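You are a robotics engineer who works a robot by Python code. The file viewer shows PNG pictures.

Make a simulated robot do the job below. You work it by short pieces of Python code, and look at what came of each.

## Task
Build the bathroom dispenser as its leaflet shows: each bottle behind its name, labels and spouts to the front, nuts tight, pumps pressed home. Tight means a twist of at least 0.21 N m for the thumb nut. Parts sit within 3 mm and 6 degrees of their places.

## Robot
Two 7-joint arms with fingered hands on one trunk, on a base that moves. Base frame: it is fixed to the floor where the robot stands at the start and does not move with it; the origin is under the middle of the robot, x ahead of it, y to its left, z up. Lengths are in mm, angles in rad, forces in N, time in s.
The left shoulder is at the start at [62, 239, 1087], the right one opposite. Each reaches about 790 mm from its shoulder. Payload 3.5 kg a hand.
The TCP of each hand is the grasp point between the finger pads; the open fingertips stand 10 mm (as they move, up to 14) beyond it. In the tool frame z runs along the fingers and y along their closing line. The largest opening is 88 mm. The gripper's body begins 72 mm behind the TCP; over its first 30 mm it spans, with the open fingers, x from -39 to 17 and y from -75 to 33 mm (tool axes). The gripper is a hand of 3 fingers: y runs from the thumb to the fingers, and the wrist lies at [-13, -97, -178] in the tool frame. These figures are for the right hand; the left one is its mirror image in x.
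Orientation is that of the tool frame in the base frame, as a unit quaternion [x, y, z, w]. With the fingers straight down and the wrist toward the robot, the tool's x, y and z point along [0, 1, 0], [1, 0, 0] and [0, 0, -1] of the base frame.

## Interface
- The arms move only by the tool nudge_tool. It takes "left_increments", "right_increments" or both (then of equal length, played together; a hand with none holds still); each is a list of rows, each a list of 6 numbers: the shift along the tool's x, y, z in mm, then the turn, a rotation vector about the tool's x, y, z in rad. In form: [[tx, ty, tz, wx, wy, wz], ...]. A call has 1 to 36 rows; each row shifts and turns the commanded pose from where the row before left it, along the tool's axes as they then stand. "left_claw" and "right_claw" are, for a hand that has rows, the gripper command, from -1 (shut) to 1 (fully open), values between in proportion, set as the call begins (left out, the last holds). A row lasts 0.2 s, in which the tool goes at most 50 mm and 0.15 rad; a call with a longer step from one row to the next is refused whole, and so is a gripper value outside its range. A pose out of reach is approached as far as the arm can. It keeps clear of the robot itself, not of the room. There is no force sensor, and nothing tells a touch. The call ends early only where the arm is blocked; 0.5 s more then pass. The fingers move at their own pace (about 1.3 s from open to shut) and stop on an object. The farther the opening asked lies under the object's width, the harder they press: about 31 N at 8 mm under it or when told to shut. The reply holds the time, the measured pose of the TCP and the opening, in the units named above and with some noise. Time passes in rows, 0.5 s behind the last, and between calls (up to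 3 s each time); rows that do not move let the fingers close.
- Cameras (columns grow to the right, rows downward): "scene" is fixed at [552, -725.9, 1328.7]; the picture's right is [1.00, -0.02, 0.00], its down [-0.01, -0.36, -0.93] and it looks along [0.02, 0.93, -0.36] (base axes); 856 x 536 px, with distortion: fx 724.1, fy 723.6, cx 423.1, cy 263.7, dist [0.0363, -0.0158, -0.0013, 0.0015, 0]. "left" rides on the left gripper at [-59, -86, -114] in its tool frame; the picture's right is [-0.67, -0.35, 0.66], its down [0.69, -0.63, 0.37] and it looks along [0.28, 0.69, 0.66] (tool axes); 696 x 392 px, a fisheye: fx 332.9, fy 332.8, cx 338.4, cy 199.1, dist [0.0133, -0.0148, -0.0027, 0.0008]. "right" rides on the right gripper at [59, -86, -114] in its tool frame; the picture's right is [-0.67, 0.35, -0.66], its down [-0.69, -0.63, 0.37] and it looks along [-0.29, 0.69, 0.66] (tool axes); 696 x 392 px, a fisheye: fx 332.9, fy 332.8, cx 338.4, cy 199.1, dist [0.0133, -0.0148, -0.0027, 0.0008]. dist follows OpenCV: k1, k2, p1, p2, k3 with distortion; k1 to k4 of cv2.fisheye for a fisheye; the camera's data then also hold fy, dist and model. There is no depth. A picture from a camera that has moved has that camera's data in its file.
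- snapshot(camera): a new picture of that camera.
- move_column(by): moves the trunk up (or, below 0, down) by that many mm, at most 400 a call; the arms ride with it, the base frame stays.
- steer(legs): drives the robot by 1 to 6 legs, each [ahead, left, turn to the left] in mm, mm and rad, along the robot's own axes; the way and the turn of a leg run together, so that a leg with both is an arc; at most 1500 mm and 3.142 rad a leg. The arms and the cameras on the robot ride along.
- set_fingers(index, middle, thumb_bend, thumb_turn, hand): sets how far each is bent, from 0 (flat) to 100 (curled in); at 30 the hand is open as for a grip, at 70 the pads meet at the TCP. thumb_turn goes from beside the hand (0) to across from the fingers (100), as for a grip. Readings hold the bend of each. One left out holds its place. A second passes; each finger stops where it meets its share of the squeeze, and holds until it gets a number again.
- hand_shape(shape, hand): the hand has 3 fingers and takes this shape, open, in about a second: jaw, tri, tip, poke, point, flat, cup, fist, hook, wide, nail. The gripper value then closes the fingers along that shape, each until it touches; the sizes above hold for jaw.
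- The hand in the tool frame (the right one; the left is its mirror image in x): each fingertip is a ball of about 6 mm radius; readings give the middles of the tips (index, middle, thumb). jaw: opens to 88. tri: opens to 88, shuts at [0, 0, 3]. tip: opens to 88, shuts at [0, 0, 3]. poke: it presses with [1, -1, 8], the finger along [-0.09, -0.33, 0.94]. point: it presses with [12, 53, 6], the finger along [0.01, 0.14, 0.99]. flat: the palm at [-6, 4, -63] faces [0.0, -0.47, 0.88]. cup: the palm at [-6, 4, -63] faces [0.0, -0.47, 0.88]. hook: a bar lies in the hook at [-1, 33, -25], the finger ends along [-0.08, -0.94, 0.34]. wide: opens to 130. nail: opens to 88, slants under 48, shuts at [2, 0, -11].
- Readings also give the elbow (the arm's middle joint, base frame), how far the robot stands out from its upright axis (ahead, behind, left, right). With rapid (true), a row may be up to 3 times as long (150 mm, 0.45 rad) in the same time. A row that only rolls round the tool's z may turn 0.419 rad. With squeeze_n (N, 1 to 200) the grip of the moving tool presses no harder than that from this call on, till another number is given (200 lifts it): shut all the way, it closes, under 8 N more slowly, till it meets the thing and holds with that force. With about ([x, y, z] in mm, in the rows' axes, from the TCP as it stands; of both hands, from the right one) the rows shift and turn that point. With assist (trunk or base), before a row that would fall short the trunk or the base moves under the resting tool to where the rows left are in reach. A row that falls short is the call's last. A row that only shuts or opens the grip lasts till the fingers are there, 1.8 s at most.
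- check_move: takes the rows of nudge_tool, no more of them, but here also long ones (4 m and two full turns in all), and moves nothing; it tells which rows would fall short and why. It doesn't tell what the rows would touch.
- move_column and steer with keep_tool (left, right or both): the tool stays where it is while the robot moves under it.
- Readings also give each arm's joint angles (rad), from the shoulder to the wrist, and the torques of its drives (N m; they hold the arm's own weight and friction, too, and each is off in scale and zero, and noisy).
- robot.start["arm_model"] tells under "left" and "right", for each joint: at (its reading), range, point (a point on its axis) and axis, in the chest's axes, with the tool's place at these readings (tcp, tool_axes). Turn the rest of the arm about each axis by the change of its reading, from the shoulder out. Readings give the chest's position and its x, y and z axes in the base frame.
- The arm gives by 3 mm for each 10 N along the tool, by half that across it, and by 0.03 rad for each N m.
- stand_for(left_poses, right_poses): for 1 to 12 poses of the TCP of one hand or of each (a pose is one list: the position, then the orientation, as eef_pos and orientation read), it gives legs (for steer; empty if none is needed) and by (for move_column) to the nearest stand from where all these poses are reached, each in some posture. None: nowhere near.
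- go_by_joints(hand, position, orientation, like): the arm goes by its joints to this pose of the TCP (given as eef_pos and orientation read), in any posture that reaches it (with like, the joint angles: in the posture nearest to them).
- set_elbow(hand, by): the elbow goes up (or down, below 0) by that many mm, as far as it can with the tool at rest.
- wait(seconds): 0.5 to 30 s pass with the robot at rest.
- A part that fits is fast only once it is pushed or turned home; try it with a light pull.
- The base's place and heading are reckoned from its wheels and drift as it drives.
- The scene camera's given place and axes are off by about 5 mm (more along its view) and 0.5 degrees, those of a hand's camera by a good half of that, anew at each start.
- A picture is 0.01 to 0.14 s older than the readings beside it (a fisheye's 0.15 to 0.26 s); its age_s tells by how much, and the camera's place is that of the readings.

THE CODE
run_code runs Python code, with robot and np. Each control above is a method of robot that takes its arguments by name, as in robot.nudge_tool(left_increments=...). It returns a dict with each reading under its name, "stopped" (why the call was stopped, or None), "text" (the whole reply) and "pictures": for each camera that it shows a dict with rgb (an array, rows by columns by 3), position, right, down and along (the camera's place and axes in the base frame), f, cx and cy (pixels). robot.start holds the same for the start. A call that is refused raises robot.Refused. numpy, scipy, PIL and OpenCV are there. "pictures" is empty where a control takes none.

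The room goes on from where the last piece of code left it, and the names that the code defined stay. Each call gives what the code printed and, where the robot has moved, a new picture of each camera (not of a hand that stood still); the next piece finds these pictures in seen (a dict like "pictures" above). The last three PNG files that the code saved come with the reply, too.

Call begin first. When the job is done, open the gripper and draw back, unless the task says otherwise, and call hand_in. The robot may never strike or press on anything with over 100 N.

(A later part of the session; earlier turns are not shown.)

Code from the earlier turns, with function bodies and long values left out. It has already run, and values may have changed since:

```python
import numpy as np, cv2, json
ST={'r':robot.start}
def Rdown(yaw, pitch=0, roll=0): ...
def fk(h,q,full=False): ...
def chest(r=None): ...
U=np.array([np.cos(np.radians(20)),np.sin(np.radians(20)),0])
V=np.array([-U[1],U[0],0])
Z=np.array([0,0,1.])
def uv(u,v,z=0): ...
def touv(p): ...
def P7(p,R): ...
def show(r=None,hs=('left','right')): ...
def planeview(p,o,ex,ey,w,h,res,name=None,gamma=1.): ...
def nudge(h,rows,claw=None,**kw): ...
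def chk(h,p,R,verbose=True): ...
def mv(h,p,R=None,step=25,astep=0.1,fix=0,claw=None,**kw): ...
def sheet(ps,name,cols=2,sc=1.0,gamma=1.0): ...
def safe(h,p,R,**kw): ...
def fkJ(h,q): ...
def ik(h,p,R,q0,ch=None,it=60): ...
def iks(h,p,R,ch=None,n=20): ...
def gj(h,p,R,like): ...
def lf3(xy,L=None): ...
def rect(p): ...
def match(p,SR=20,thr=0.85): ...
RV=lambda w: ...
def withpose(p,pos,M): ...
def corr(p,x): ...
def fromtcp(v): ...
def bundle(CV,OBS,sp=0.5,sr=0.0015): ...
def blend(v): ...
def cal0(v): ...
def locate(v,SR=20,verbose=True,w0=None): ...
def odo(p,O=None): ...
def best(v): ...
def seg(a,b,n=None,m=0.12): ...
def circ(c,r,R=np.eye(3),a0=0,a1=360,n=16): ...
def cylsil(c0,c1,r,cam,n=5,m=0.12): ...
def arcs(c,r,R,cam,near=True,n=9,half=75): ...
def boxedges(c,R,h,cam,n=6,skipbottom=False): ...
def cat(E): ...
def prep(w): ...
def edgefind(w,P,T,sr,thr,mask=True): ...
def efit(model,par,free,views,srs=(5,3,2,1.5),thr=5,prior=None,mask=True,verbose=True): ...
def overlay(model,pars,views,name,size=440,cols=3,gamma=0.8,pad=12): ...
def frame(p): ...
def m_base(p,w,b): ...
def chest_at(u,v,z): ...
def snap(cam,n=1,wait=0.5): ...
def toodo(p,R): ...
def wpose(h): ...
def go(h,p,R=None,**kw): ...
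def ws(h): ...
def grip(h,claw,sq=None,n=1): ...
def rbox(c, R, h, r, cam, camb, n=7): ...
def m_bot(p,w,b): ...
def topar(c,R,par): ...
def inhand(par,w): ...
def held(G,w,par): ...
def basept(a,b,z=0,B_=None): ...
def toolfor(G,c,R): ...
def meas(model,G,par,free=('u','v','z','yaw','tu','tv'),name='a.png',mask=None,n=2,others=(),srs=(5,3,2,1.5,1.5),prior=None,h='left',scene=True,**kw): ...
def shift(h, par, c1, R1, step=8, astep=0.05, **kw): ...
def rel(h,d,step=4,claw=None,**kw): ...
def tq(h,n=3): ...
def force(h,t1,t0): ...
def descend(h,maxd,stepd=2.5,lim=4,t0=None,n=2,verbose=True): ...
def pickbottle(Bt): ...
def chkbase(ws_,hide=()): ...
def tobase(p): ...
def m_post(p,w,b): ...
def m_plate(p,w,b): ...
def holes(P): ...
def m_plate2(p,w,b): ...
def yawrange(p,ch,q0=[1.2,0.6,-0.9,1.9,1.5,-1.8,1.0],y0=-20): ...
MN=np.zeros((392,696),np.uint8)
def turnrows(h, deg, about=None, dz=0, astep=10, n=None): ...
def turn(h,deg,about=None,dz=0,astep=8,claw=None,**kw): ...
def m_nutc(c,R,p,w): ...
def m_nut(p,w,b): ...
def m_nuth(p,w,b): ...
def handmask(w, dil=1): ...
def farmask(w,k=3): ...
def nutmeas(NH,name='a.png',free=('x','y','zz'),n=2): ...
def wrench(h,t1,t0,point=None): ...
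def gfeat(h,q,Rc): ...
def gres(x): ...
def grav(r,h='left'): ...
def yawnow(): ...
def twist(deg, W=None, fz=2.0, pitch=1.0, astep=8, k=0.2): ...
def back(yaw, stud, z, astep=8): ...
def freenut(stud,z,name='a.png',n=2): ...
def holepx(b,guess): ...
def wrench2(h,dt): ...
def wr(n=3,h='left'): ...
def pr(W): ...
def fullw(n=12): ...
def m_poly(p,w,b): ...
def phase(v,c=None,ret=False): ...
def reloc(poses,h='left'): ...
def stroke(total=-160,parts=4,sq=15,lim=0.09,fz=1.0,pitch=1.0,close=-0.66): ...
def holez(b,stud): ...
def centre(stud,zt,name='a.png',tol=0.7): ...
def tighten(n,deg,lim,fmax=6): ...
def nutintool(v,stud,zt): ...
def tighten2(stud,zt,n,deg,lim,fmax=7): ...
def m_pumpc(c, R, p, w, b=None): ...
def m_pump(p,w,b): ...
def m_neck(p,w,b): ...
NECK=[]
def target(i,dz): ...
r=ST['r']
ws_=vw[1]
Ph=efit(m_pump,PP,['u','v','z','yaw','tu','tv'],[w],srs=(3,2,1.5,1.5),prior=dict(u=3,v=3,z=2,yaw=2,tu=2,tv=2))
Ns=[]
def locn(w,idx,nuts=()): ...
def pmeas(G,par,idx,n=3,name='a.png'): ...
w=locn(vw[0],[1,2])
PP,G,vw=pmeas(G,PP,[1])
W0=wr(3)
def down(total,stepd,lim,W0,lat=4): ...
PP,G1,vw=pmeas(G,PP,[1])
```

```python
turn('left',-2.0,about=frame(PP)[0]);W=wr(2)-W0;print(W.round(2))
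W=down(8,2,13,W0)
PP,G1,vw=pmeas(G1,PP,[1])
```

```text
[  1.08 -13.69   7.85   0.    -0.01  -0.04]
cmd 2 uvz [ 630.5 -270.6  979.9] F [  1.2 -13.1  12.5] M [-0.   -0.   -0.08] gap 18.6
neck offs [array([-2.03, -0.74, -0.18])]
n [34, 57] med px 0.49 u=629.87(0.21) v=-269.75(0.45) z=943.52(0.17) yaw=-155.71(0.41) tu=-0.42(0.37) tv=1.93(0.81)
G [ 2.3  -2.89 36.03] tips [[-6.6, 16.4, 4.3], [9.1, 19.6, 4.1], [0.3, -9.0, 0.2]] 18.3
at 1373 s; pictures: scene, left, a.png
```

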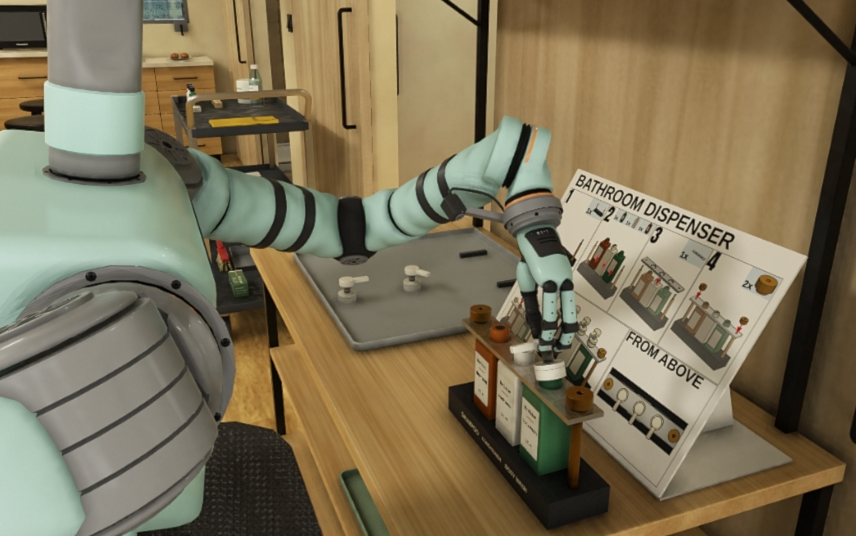

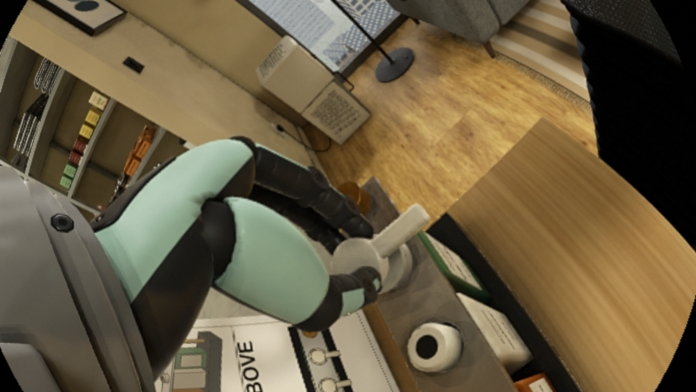

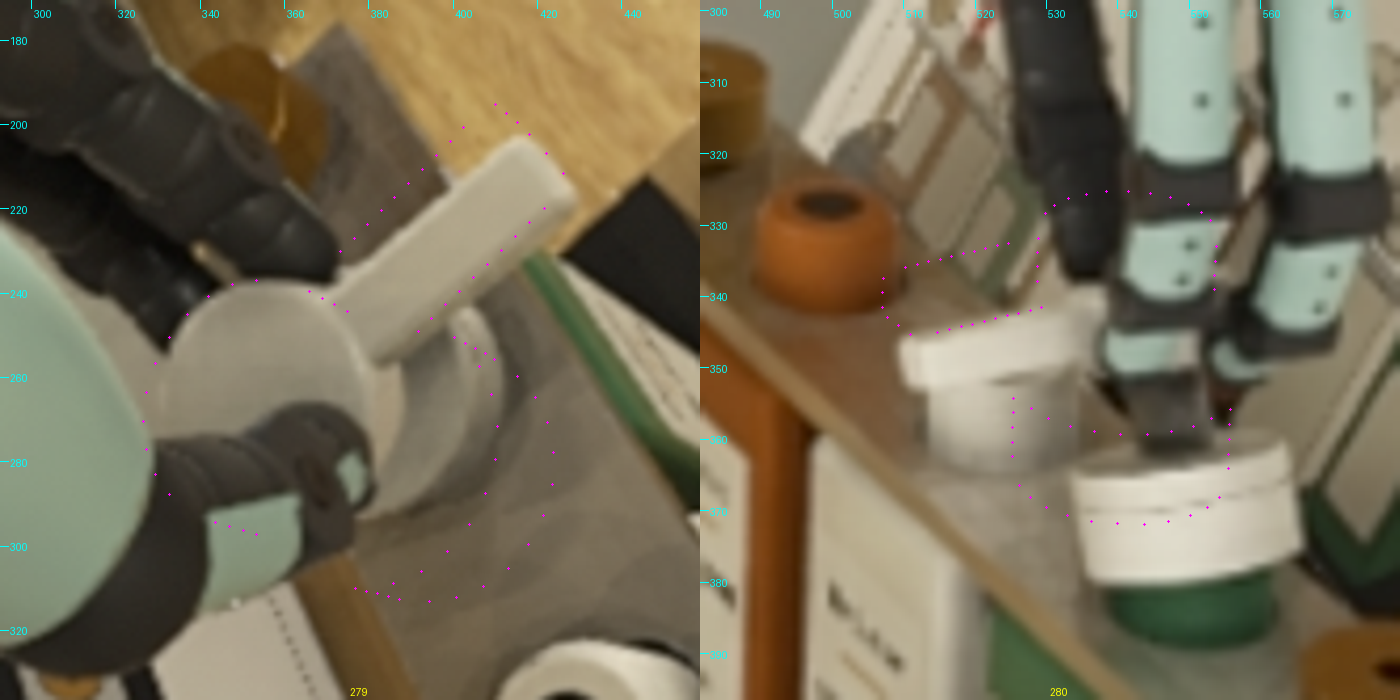

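```python
ws('left')
w,s=vw
Pt=dict(PP,u=632.5,v=-287,z=942,yaw=-158,tu=0,tv=20)
for it in range(2):
    Pt=efit(m_pump,Pt,['u','v','z','yaw','tu','tv'],[w,s],srs=(8,6,4,3,2,1.5),prior=dict(u=5,v=5,z=4,yaw=5,tu=5,tv=8))
overlay(m_pump,Pt,[w,s],'a.png',cols=2,size=700,pad=25)
chkbase([s],(1,0,-1))
```

```text
left uvz [ 630.49 -270.51  979.85] ypr [-68.71   2.19  -1.35] gap 18.3 q [ 1.12  0.62 -0.56  1.82  2.05 -1.79  0.19] elbow [ 504.   53. 1016.]
n [45, 70] med px 0.28 u=632.06(0.10) v=-288.99(0.15) z=938.65(0.10) yaw=-157.40(0.27) tu=-1.41(0.21) tv=23.31(0.26)
n [51, 69] med px 0.22 u=632.50(0.16) v=-288.49(0.21) z=938.46(0.10) yaw=-160.69(0.25) tu=-1.73(0.24) tv=22.52(0.34)
n [117] med px 0.18 u=630.86(0.08) v=-230.50(0.14) yaw=21.58(0.04)
at 1373 s; pictures: a.png
```

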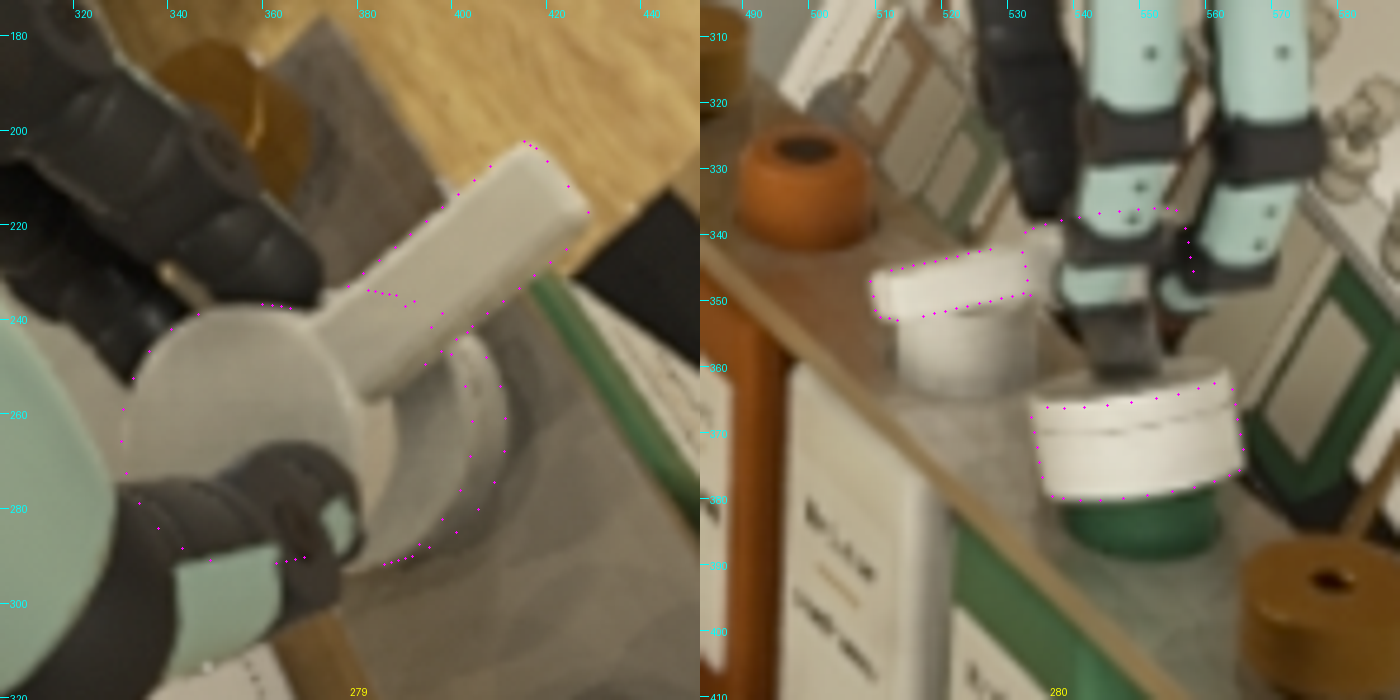

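```python
def sfit(P,srs=(6,4,3,2,1.5),name='a.png',pr_=None):
    s=best(snap('scene',2));w=best(snap('left',1));w['mask']=MN;w=locn(w,[1])
    P=efit(m_pump,P,['u','v','z','yaw','tu','tv'],[w,s],srs=srs,prior=pr_ or dict(u=2,v=2,z=3,yaw=5,tu=5,tv=8))
    overlay(m_pump,P,[w,s],name,cols=2,size=700,pad=25);return P
def show():
    W=wr(2)-W0;r=ST['r'];print('uvz',touv(wpose('left')[0]).round(1),'F',W[:3].round(1),'M',W[3:].round(2),'gap',r['left_finger_gap'],r['left_fingertips']);return W
rel('left',-3*V+1.5*Z,step=1.5);show()
rel('left',-3*V+1.0*Z,step=1.5);show()
Pt=sfit(dict(Pt,tv=20))
```

```text
uvz [ 630.5 -271.3  980. ] F [ 0.7 -8.6 10.4] M [-0.   -0.   -0.07] gap 18.6 [[-7.6, 15.3, 4.1], [7.0, 18.4, 4.1], [1.4, -9.5, 0.6]]
uvz [ 629.3 -272.3  979.6] F [ 0.4 -2.6  8.1] M [ 0.   -0.01 -0.06] gap 18.1 [[-8.7, 13.6, 2.8], [7.7, 17.1, 3.7], [1.3, -11.4, 0.4]]
neck offs [array([-0.79, -0.77, -0.08])]
n [49, 72] med px 0.24 u=632.22(0.12) v=-288.85(0.19) z=938.66(0.09) yaw=-160.47(0.21) tu=-1.77(0.20) tv=22.86(0.30)
at 1378 s; pictures: scene, a.png
```

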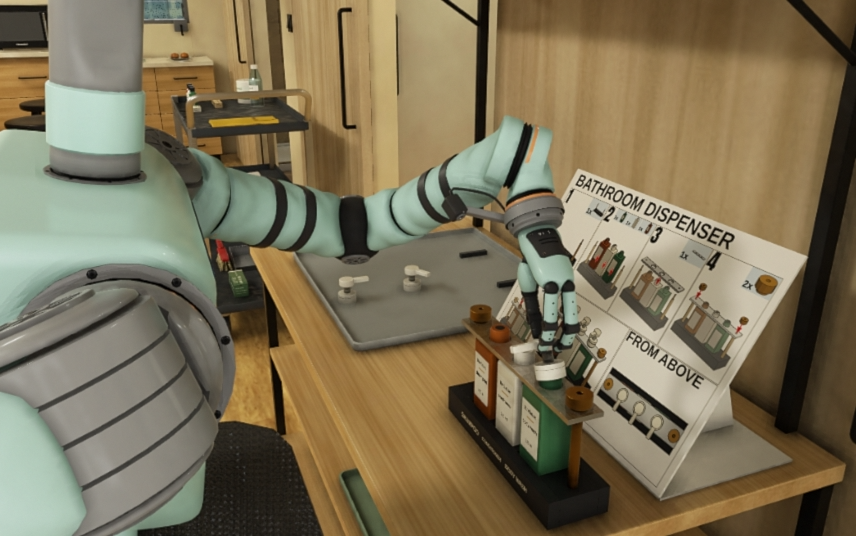

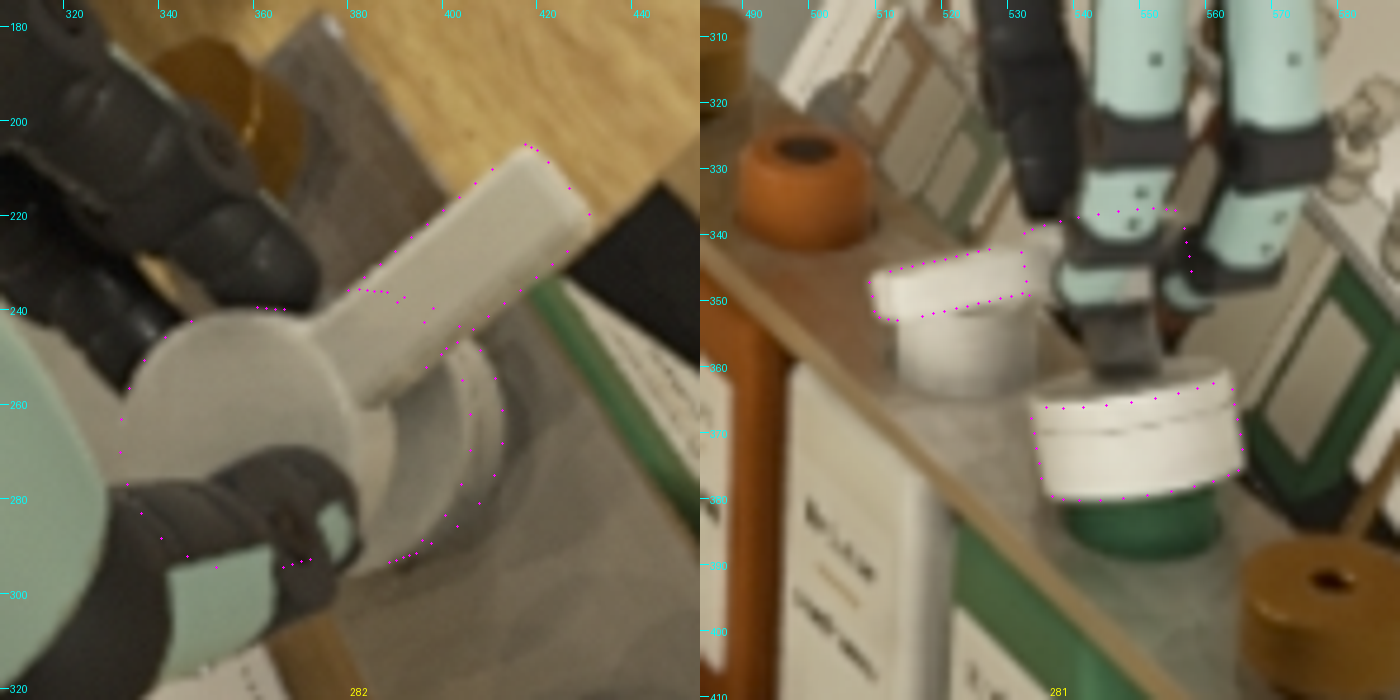

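```python
for k in range(2):
    rel('left',-3*V+1.2*Z+0.4*U,step=1.5);W=show()
Pt=sfit(dict(Pt,tv=Pt['tv']-3))
```

```text
uvz [ 629.8 -274.   978.2] F [-0.9  0.   7.2] M [ 0.01 -0.01 -0.01] gap 17.6 [[-6.5, 13.5, 2.7], [6.9, 16.2, 4.0], [-0.2, -12.3, 0.3]]
uvz [ 629.6 -275.7  980.9] F [-1.6  3.2  5.8] M [ 0.01  0.   -0.  ] gap 17.4 [[-6.5, 13.5, 2.7], [8.5, 15.8, 3.9], [-0.2, -12.3, 0.3]]
neck offs [array([-0.94, -0.88, -0.28])]
n [48, 69] med px 0.22 u=632.91(0.14) v=-290.54(0.15) z=938.54(0.09) yaw=-159.69(0.23) tu=-1.70(0.23) tv=21.74(0.27)
at 1383 s; pictures: scene, left, a.png
```

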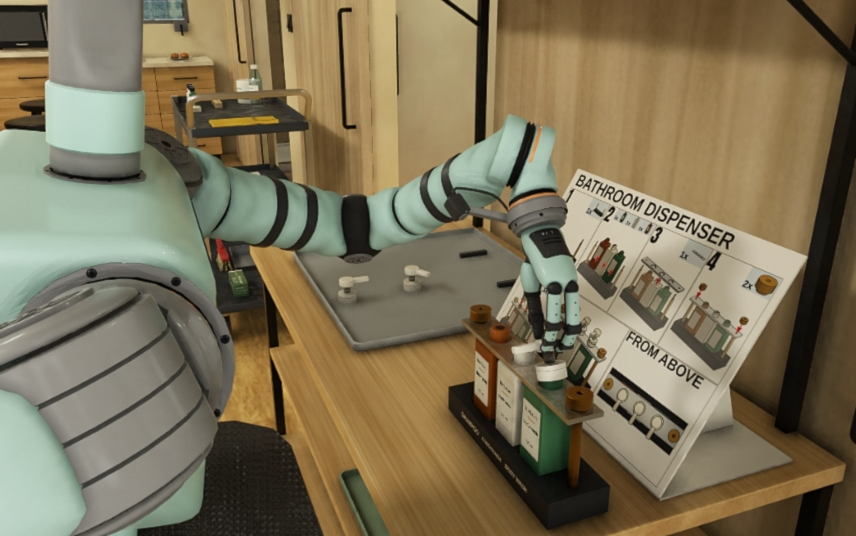

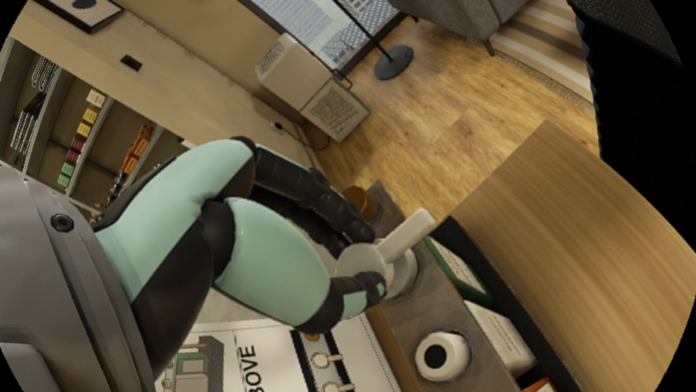

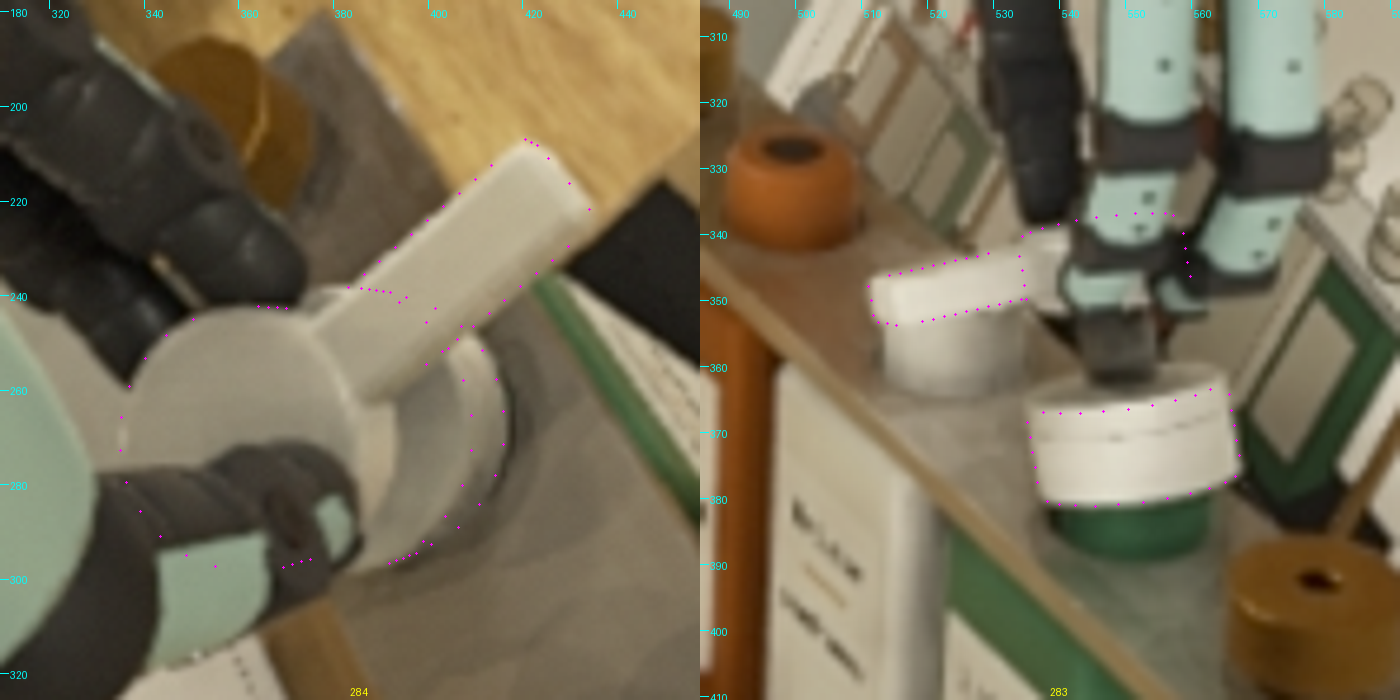

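```python
for k in range(2):
    rel('left',-2.5*V+2.2*Z+0.5*U,step=1.5);W=show()
Pt=sfit(dict(Pt,tv=Pt['tv']-4))
```

```text
uvz [ 629.3 -279.8  982.3] F [-1.9  3.3  3.4] M [-0.02 -0.02  0.03] gap 15.0 [[-7.7, 12.5, 2.7], [8.5, 14.6, 5.1], [-1.1, -12.8, 1.5]]
uvz [ 631.2 -282.6  983.7] F [-0.6  1.3  2.5] M [ 0.03 -0.01  0.01] gap 13.1 [[-6.3, 9.8, 3.2], [6.6, 11.2, 3.9], [-0.3, -15.5, 3.2]]
neck offs [array([-0.83, -1.73, -1.37])]
n [52, 73] med px 0.28 u=632.92(0.13) v=-290.62(0.09) z=938.51(0.10) yaw=-159.64(0.31) tu=-1.16(0.24) tv=19.85(0.23)
at 1389 s; pictures: scene, left, a.png
```

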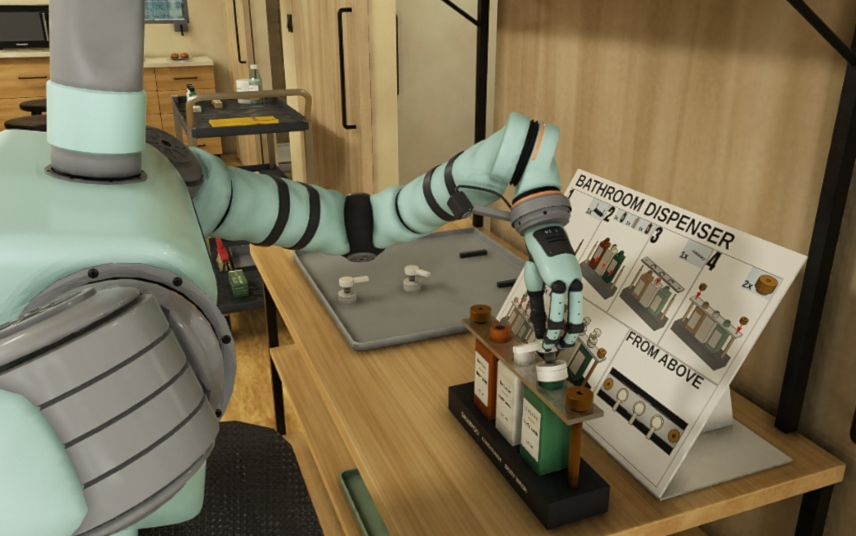

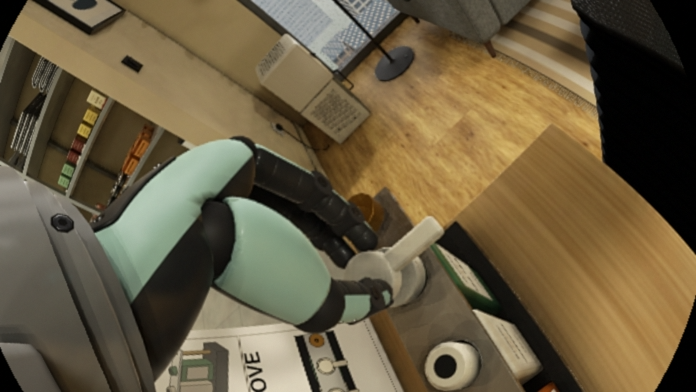

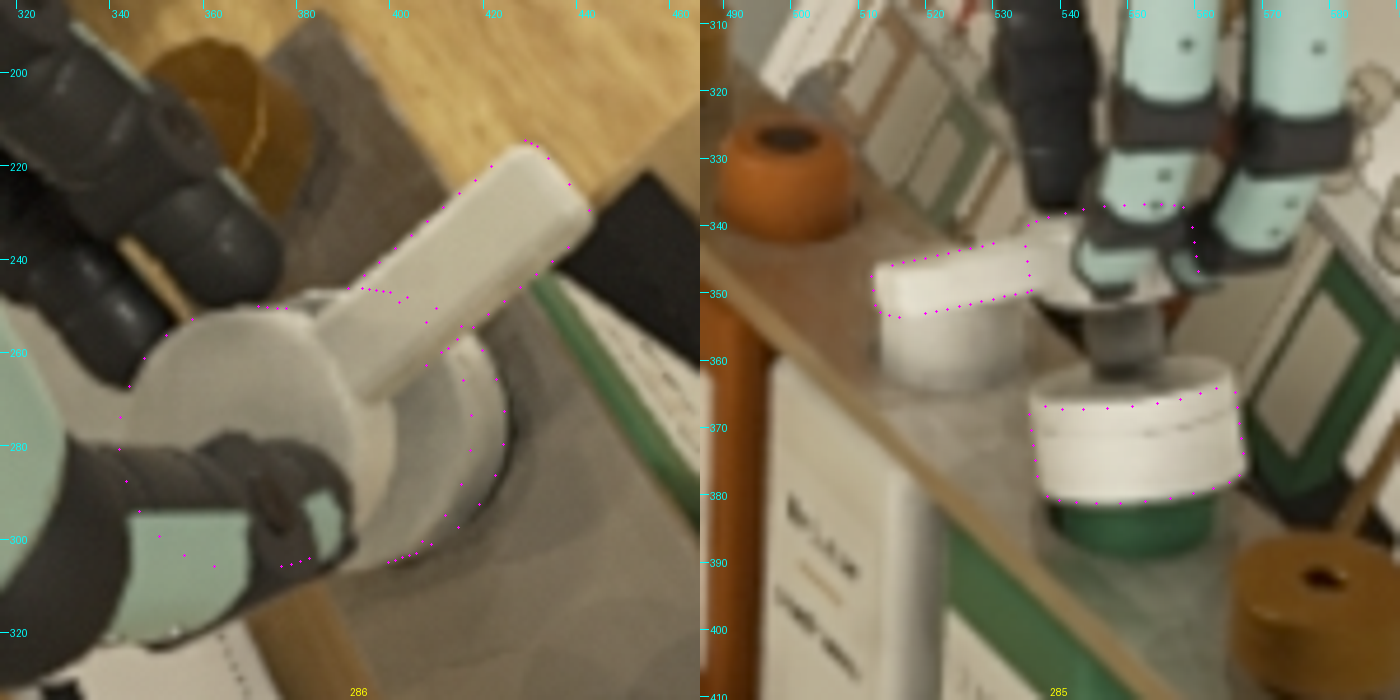

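```python
for k in range(2):
    rel('left',-2.5*V+1.2*Z+0.3*U,step=1.5);W=show()
Pt=sfit(dict(Pt,tv=Pt['tv']-4))
```

```text
uvz [ 631.6 -284.4  984.5] F [-0.7  2.7  2.6] M [-0.   -0.01  0.01] gap 11.5 [[-6.6, 9.3, 3.0], [6.5, 10.1, 4.2], [0.8, -17.1, 2.7]]
uvz [ 630.9 -287.1  986.1] F [-0.1  2.8  2.9] M [ 0.01 -0.02  0.01] gap 13.5 [[-6.6, 9.3, 3.0], [6.5, 10.1, 4.2], [-0.4, -18.2, 3.2]]
neck offs [array([-0.35, -1.25, -1.48])]
n [55, 70] med px 0.26 u=632.71(0.11) v=-291.03(0.09) z=938.71(0.09) yaw=-159.61(0.24) tu=-0.77(0.20) tv=16.68(0.20)
at 1394 s; pictures: scene, left, a.png
```

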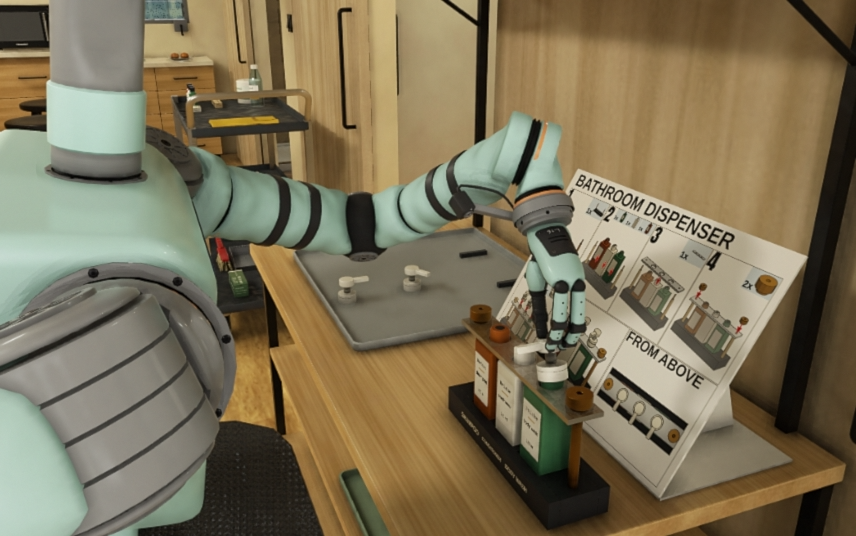

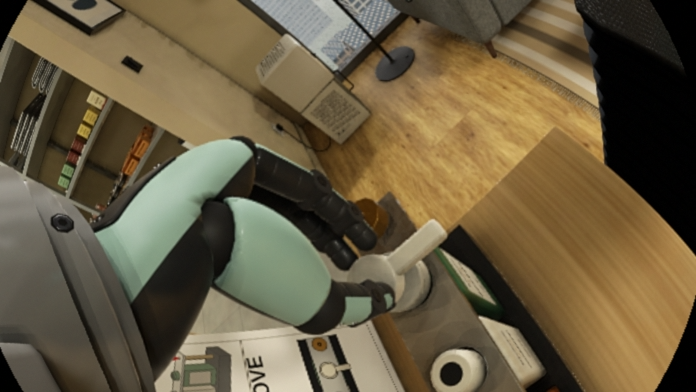

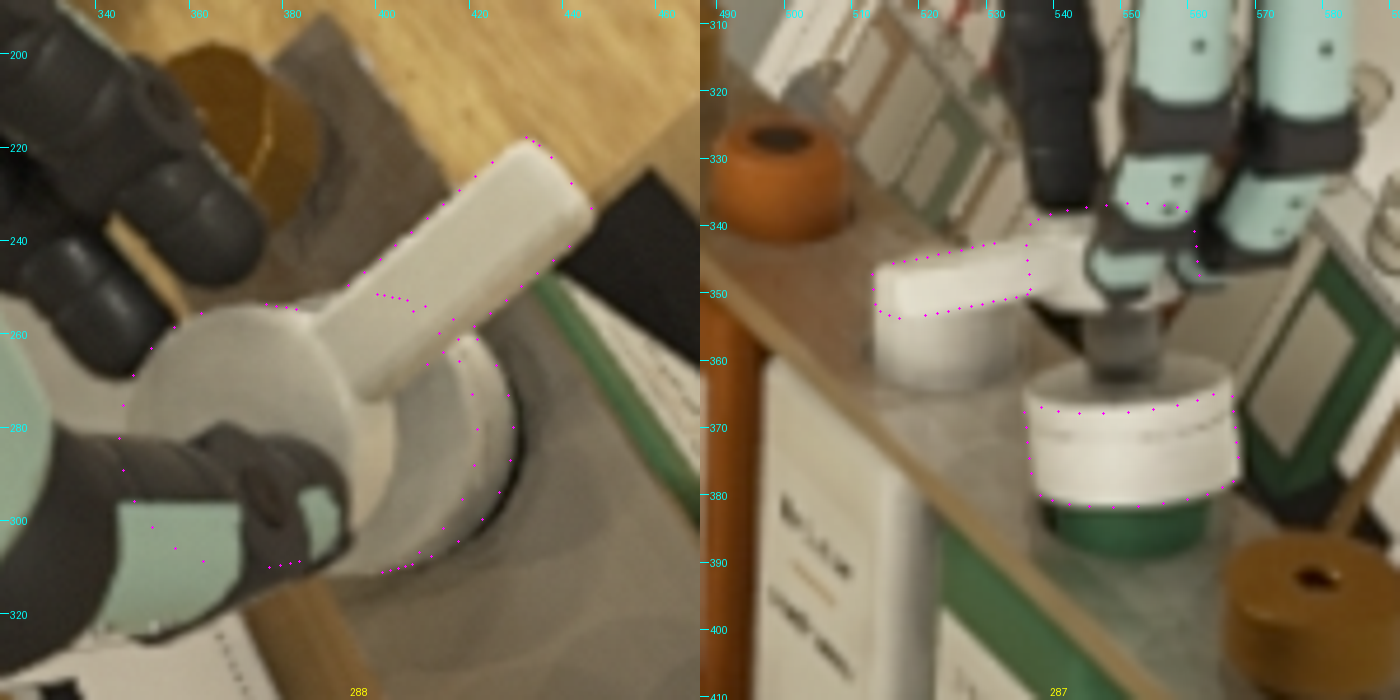

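```python
for k in range(3):
    rel('left',-2.7*V+0.7*Z,step=1.5);W=show()
    if abs(W[1])>6: break
Pt=sfit(dict(Pt,tv=Pt['tv']-8))
```

```text
uvz [ 630.8 -289.7  987.2] F [-0.7  3.3  3.8] M [ 0.01 -0.01  0.05] gap 13.5 [[-6.6, 9.3, 3.0], [6.5, 10.1, 4.2], [-0.4, -18.2, 3.2]]
uvz [ 633.  -291.6  987.6] F [-0.3  2.9  4.1] M [ 0.03 -0.01  0.03] gap 13.6 [[-7.4, 9.2, 3.0], [6.9, 10.3, 2.6], [-0.4, -18.2, 3.2]]
uvz [ 632.3 -294.4  990. ] F [-0.5  3.5  6.5] M [ 0.02 -0.03  0.04] gap 13.1 [[-6.6, 7.9, 2.4], [6.9, 10.3, 2.6], [0.4, -16.6, 2.2]]
neck offs [array([-1.06, -1.03, -0.02])]
n [45, 65] med px 0.34 u=633.17(0.08) v=-292.23(0.10) z=937.08(0.10) yaw=-162.96(0.31) tu=-1.56(0.20) tv=9.26(0.30)
at 1400 s; pictures: scene, left, a.png
```

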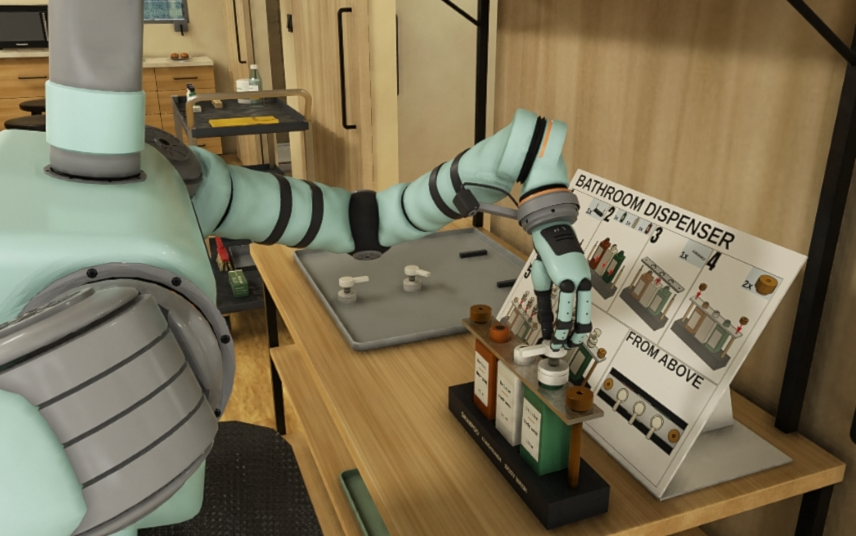

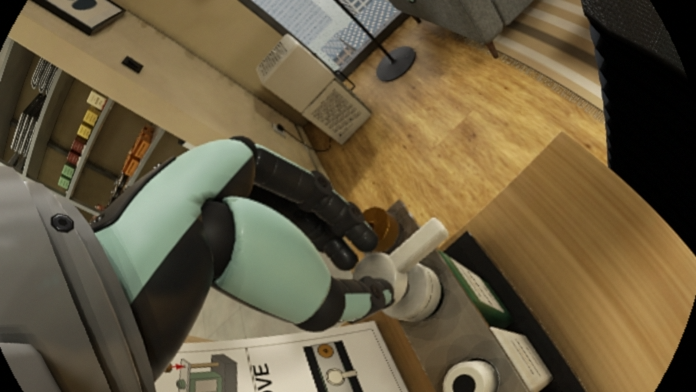

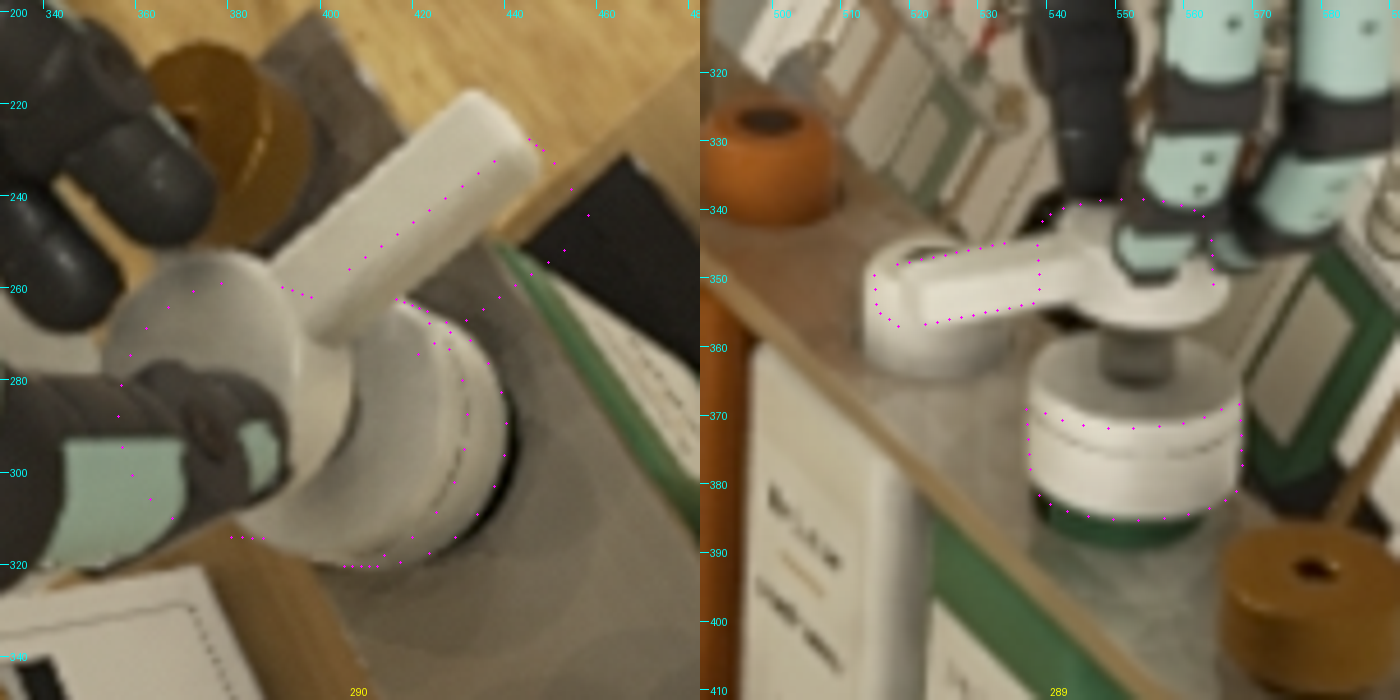

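```python
Pt=sfit(dict(Pt,u=632.7,v=-290.5,z=939.5,tv=0,tu=0,yaw=-159),srs=(6,4,3,2,1.5,1.5))
show()
```

```text
neck offs [array([-1.05, -1.03, -0.02])]
n [58, 68] med px 0.17 u=632.61(0.07) v=-290.82(0.12) z=938.51(0.08) yaw=-159.20(0.31) tu=0.13(0.16) tv=1.11(0.33)
uvz [ 632.3 -294.7  990.3] F [-0.3  3.   7.1] M [ 0.02 -0.02  0.03] gap 11.8 [[-7.3, 8.7, 2.5], [7.2, 10.3, 3.0], [0.6, -16.7, 3.6]]
at 1403 s; pictures: scene, a.png
```

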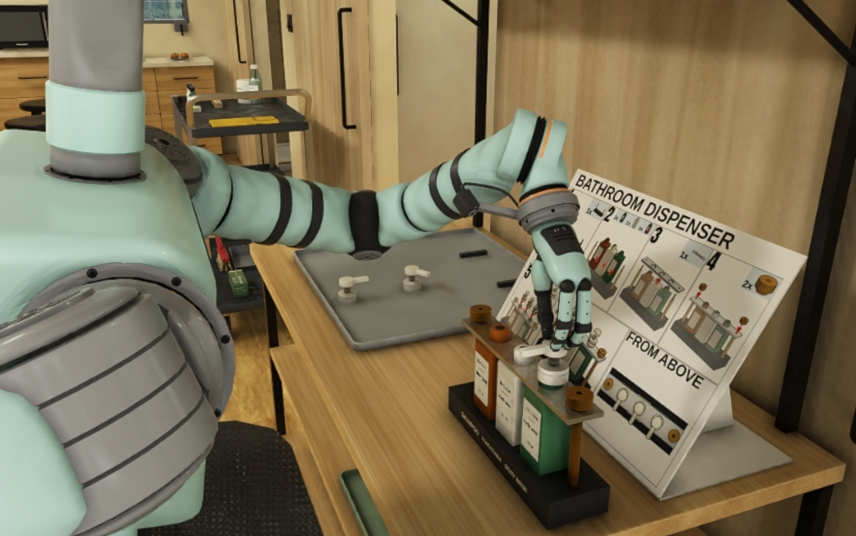

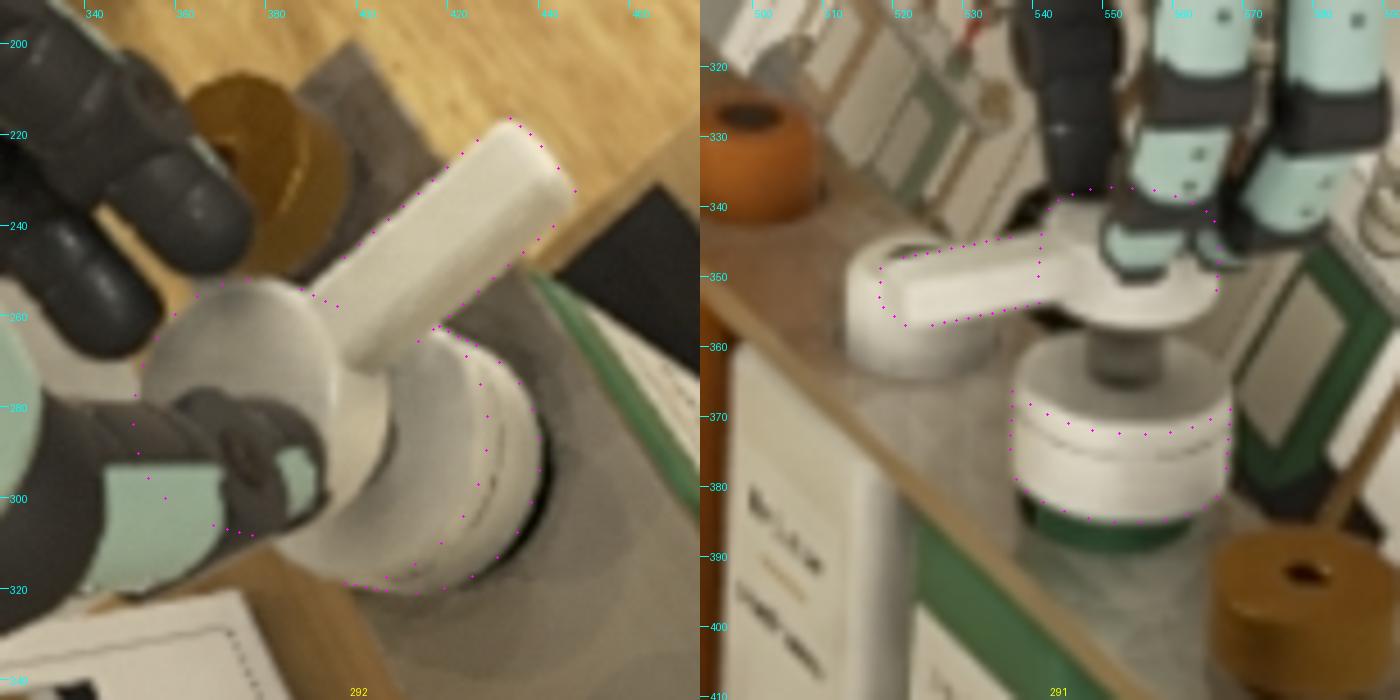

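```python
rel('left',1.5*V+1.0*Z,step=1.5);show()
rel('left',3*Z,step=1.5);show()
rel('left',10*Z,step=3);show()
Pt=sfit(dict(Pt,v=-289.5),srs=(4,3,2,1.5,1.5))
```

```text
uvz [ 631.5 -295.9  990.2] F [0.7 1.9 4.4] M [ 0.02 -0.01  0.02] gap 11.5 [[-7.3, 8.7, 2.5], [7.2, 10.3, 3.0], [0.0, -16.6, 3.1]]
uvz [ 631.9 -295.8  991.7] F [ 0.3  1.3 -0.3] M [ 0. -0. -0.] gap 11.1 [[-7.3, 8.7, 2.5], [7.2, 10.3, 3.0], [0.0, -16.6, 3.1]]
uvz [ 632.2 -294.3 1000.9] F [-0.   0.1  0.4] M [-0.01 -0.01 -0.  ] gap 13.8 [[-6.7, 13.2, 3.3], [7.0, 12.3, 3.3], [0.4, -14.3, 3.3]]
neck offs [array([-1.51, -1.23, -0.05])]
n [59, 69] med px 0.19 u=632.71(0.08) v=-289.14(0.09) z=938.37(0.08) yaw=-159.45(0.25) tu=-0.20(0.16) tv=0.69(0.22)
at 1410 s; pictures: scene, left, a.png
```

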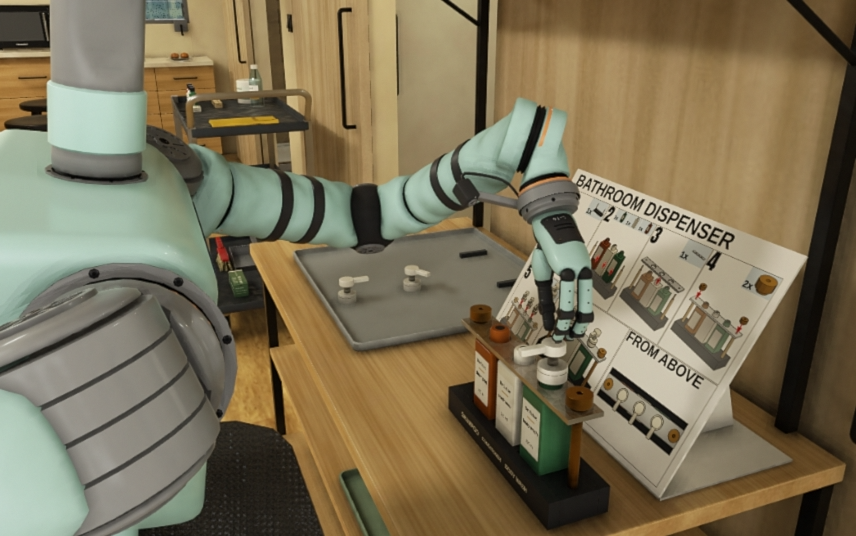

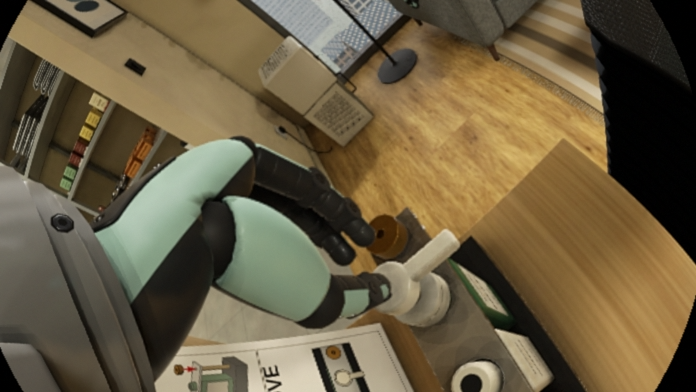

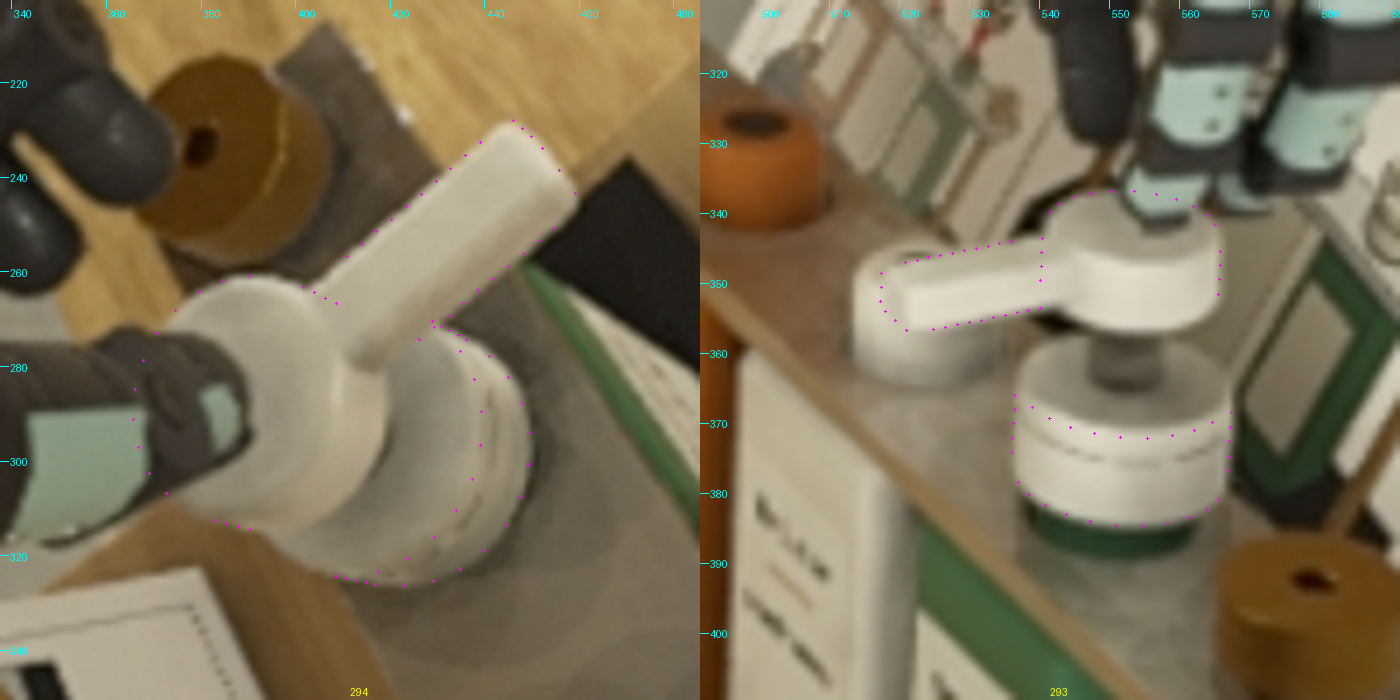

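```python
r=grip('left',-1,sq=200,n=2)
def press_pose(P,gapz=5,yaw=-68.3):
    tips=np.array(ST['r']['left_fingertips']);c=np.array([(tips[0,0]+tips[1,0])/4+tips[2,0]/2,(tips[0,1]+tips[1,1])/4+tips[2,1]/2,9.0])
    c0,R0_=frame(P);top=c0+R0_@[0,0,42.3];R=Rdown(yaw);return top+Z*gapz-R@c,R
def hloc(idx,n=1):
    w=best(snap('left',n));w['mask']=MN
    if w['n']<30:w=locn(w,idx)
    return w
w=hloc([1]);off=w['tcp']-wpose('left')[0];print('true-read',touv(off))
p,R=press_pose(Pt,6);print(touv(p))
go('left',p-off,R,step=4);ws('left')
w=hloc([1]);print('true tcp',touv(w['tcp']).round(2),'want',touv(p).round(2))
W0=wr(3);pr(W0)
```

```text
gap 0.0 bend [72.0, 72.0, 72.0, 100.0] tips [[-7.0, -0.1, 2.3], [5.9, 1.4, 1.6], [-0.9, 2.0, 0.3]]
neck offs [array([-1.5 , -1.24, -0.05])]
true-read [-1.496 -1.236 -0.052]
[ 632.264 -286.936  995.671]
left uvz [ 633.66 -286.04  998.05] ypr [-68.74   0.11  -0.02] gap 0.0 q [ 1.22  0.6  -0.61  1.79  2.04 -1.8   0.25] elbow [ 523.   36. 1036.]
neck offs [array([-0.92, -0.94, -1.15])]
true tcp [ 632.77 -287.2   997.01] want [ 632.26 -286.94  995.67]
yaw -68.7 [ 633.7 -286.3  998.2] F [ 0.1 -0.1  0. ] M [-0.002  0.006 -0.   ] t7 -0.003 gap 0.0
at 1415 s; pictures: scene, left
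```

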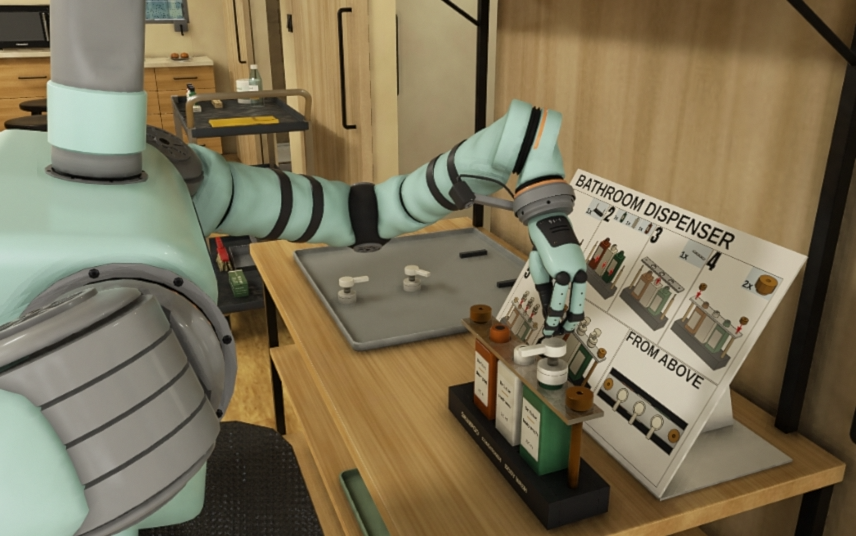

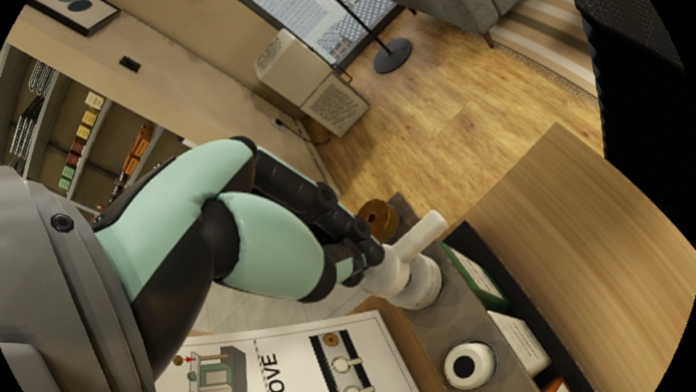

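```python
rel('left',-0.5*U-6*Z,step=2);show()
W=down(15,2.5,15,W0,lat=4)
print(ST['r']['left_fingertips'])
Pt=sfit(dict(Pt,z=Pt['z']-2.5),srs=(6,4,3,2,1.5,1.5))
```

```text
uvz [ 632.7 -287.6  989.5] F [-0.1 -0.5  0.5] M [ 0.01 -0.03  0.01] gap 0.0 [[-7.0, -0.1, 2.3], [7.8, -0.1, 1.3], [-0.6, 4.1, -0.4]]
cmd 2.5 uvz [ 632.2 -287.8  989.1] F [-0.9 -0.3  6.1] M [ 0.   -0.    0.03] gap 0.0
cmd 5.0 uvz [ 631.9 -287.9  988.9] F [-0.5 -0.6 10.5] M [ 0.01 -0.01  0.03] gap 0.0
cmd 7.5 uvz [ 632.5 -287.8  986.7] F [-0.5  0.4  9.7] M [ 0.   -0.01  0.03] gap 0.0
cmd 10.0 uvz [ 632.1 -285.   985.7] F [ 0.  -0.  12.3] M [ 0.   -0.01  0.02] gap 0.0
cmd 12.5 uvz [ 632.1 -286.8  985.8] F [-0.3 -0.4 17.2] M [ 0.   -0.01  0.02] gap 0.0
[[-7.0, -0.1, 2.3], [7.8, -0.1, 1.3], [-0.3, 2.6, -0.1]]
neck offs [array([-0.84, -1.26, -2.15])]
n [56, 66] med px 0.21 u=632.93(0.07) v=-289.04(0.11) z=934.02(0.09) yaw=-160.47(0.41) tu=-1.21(0.16) tv=1.38(0.36)
at 1427 s; pictures: scene, left, a.png
```

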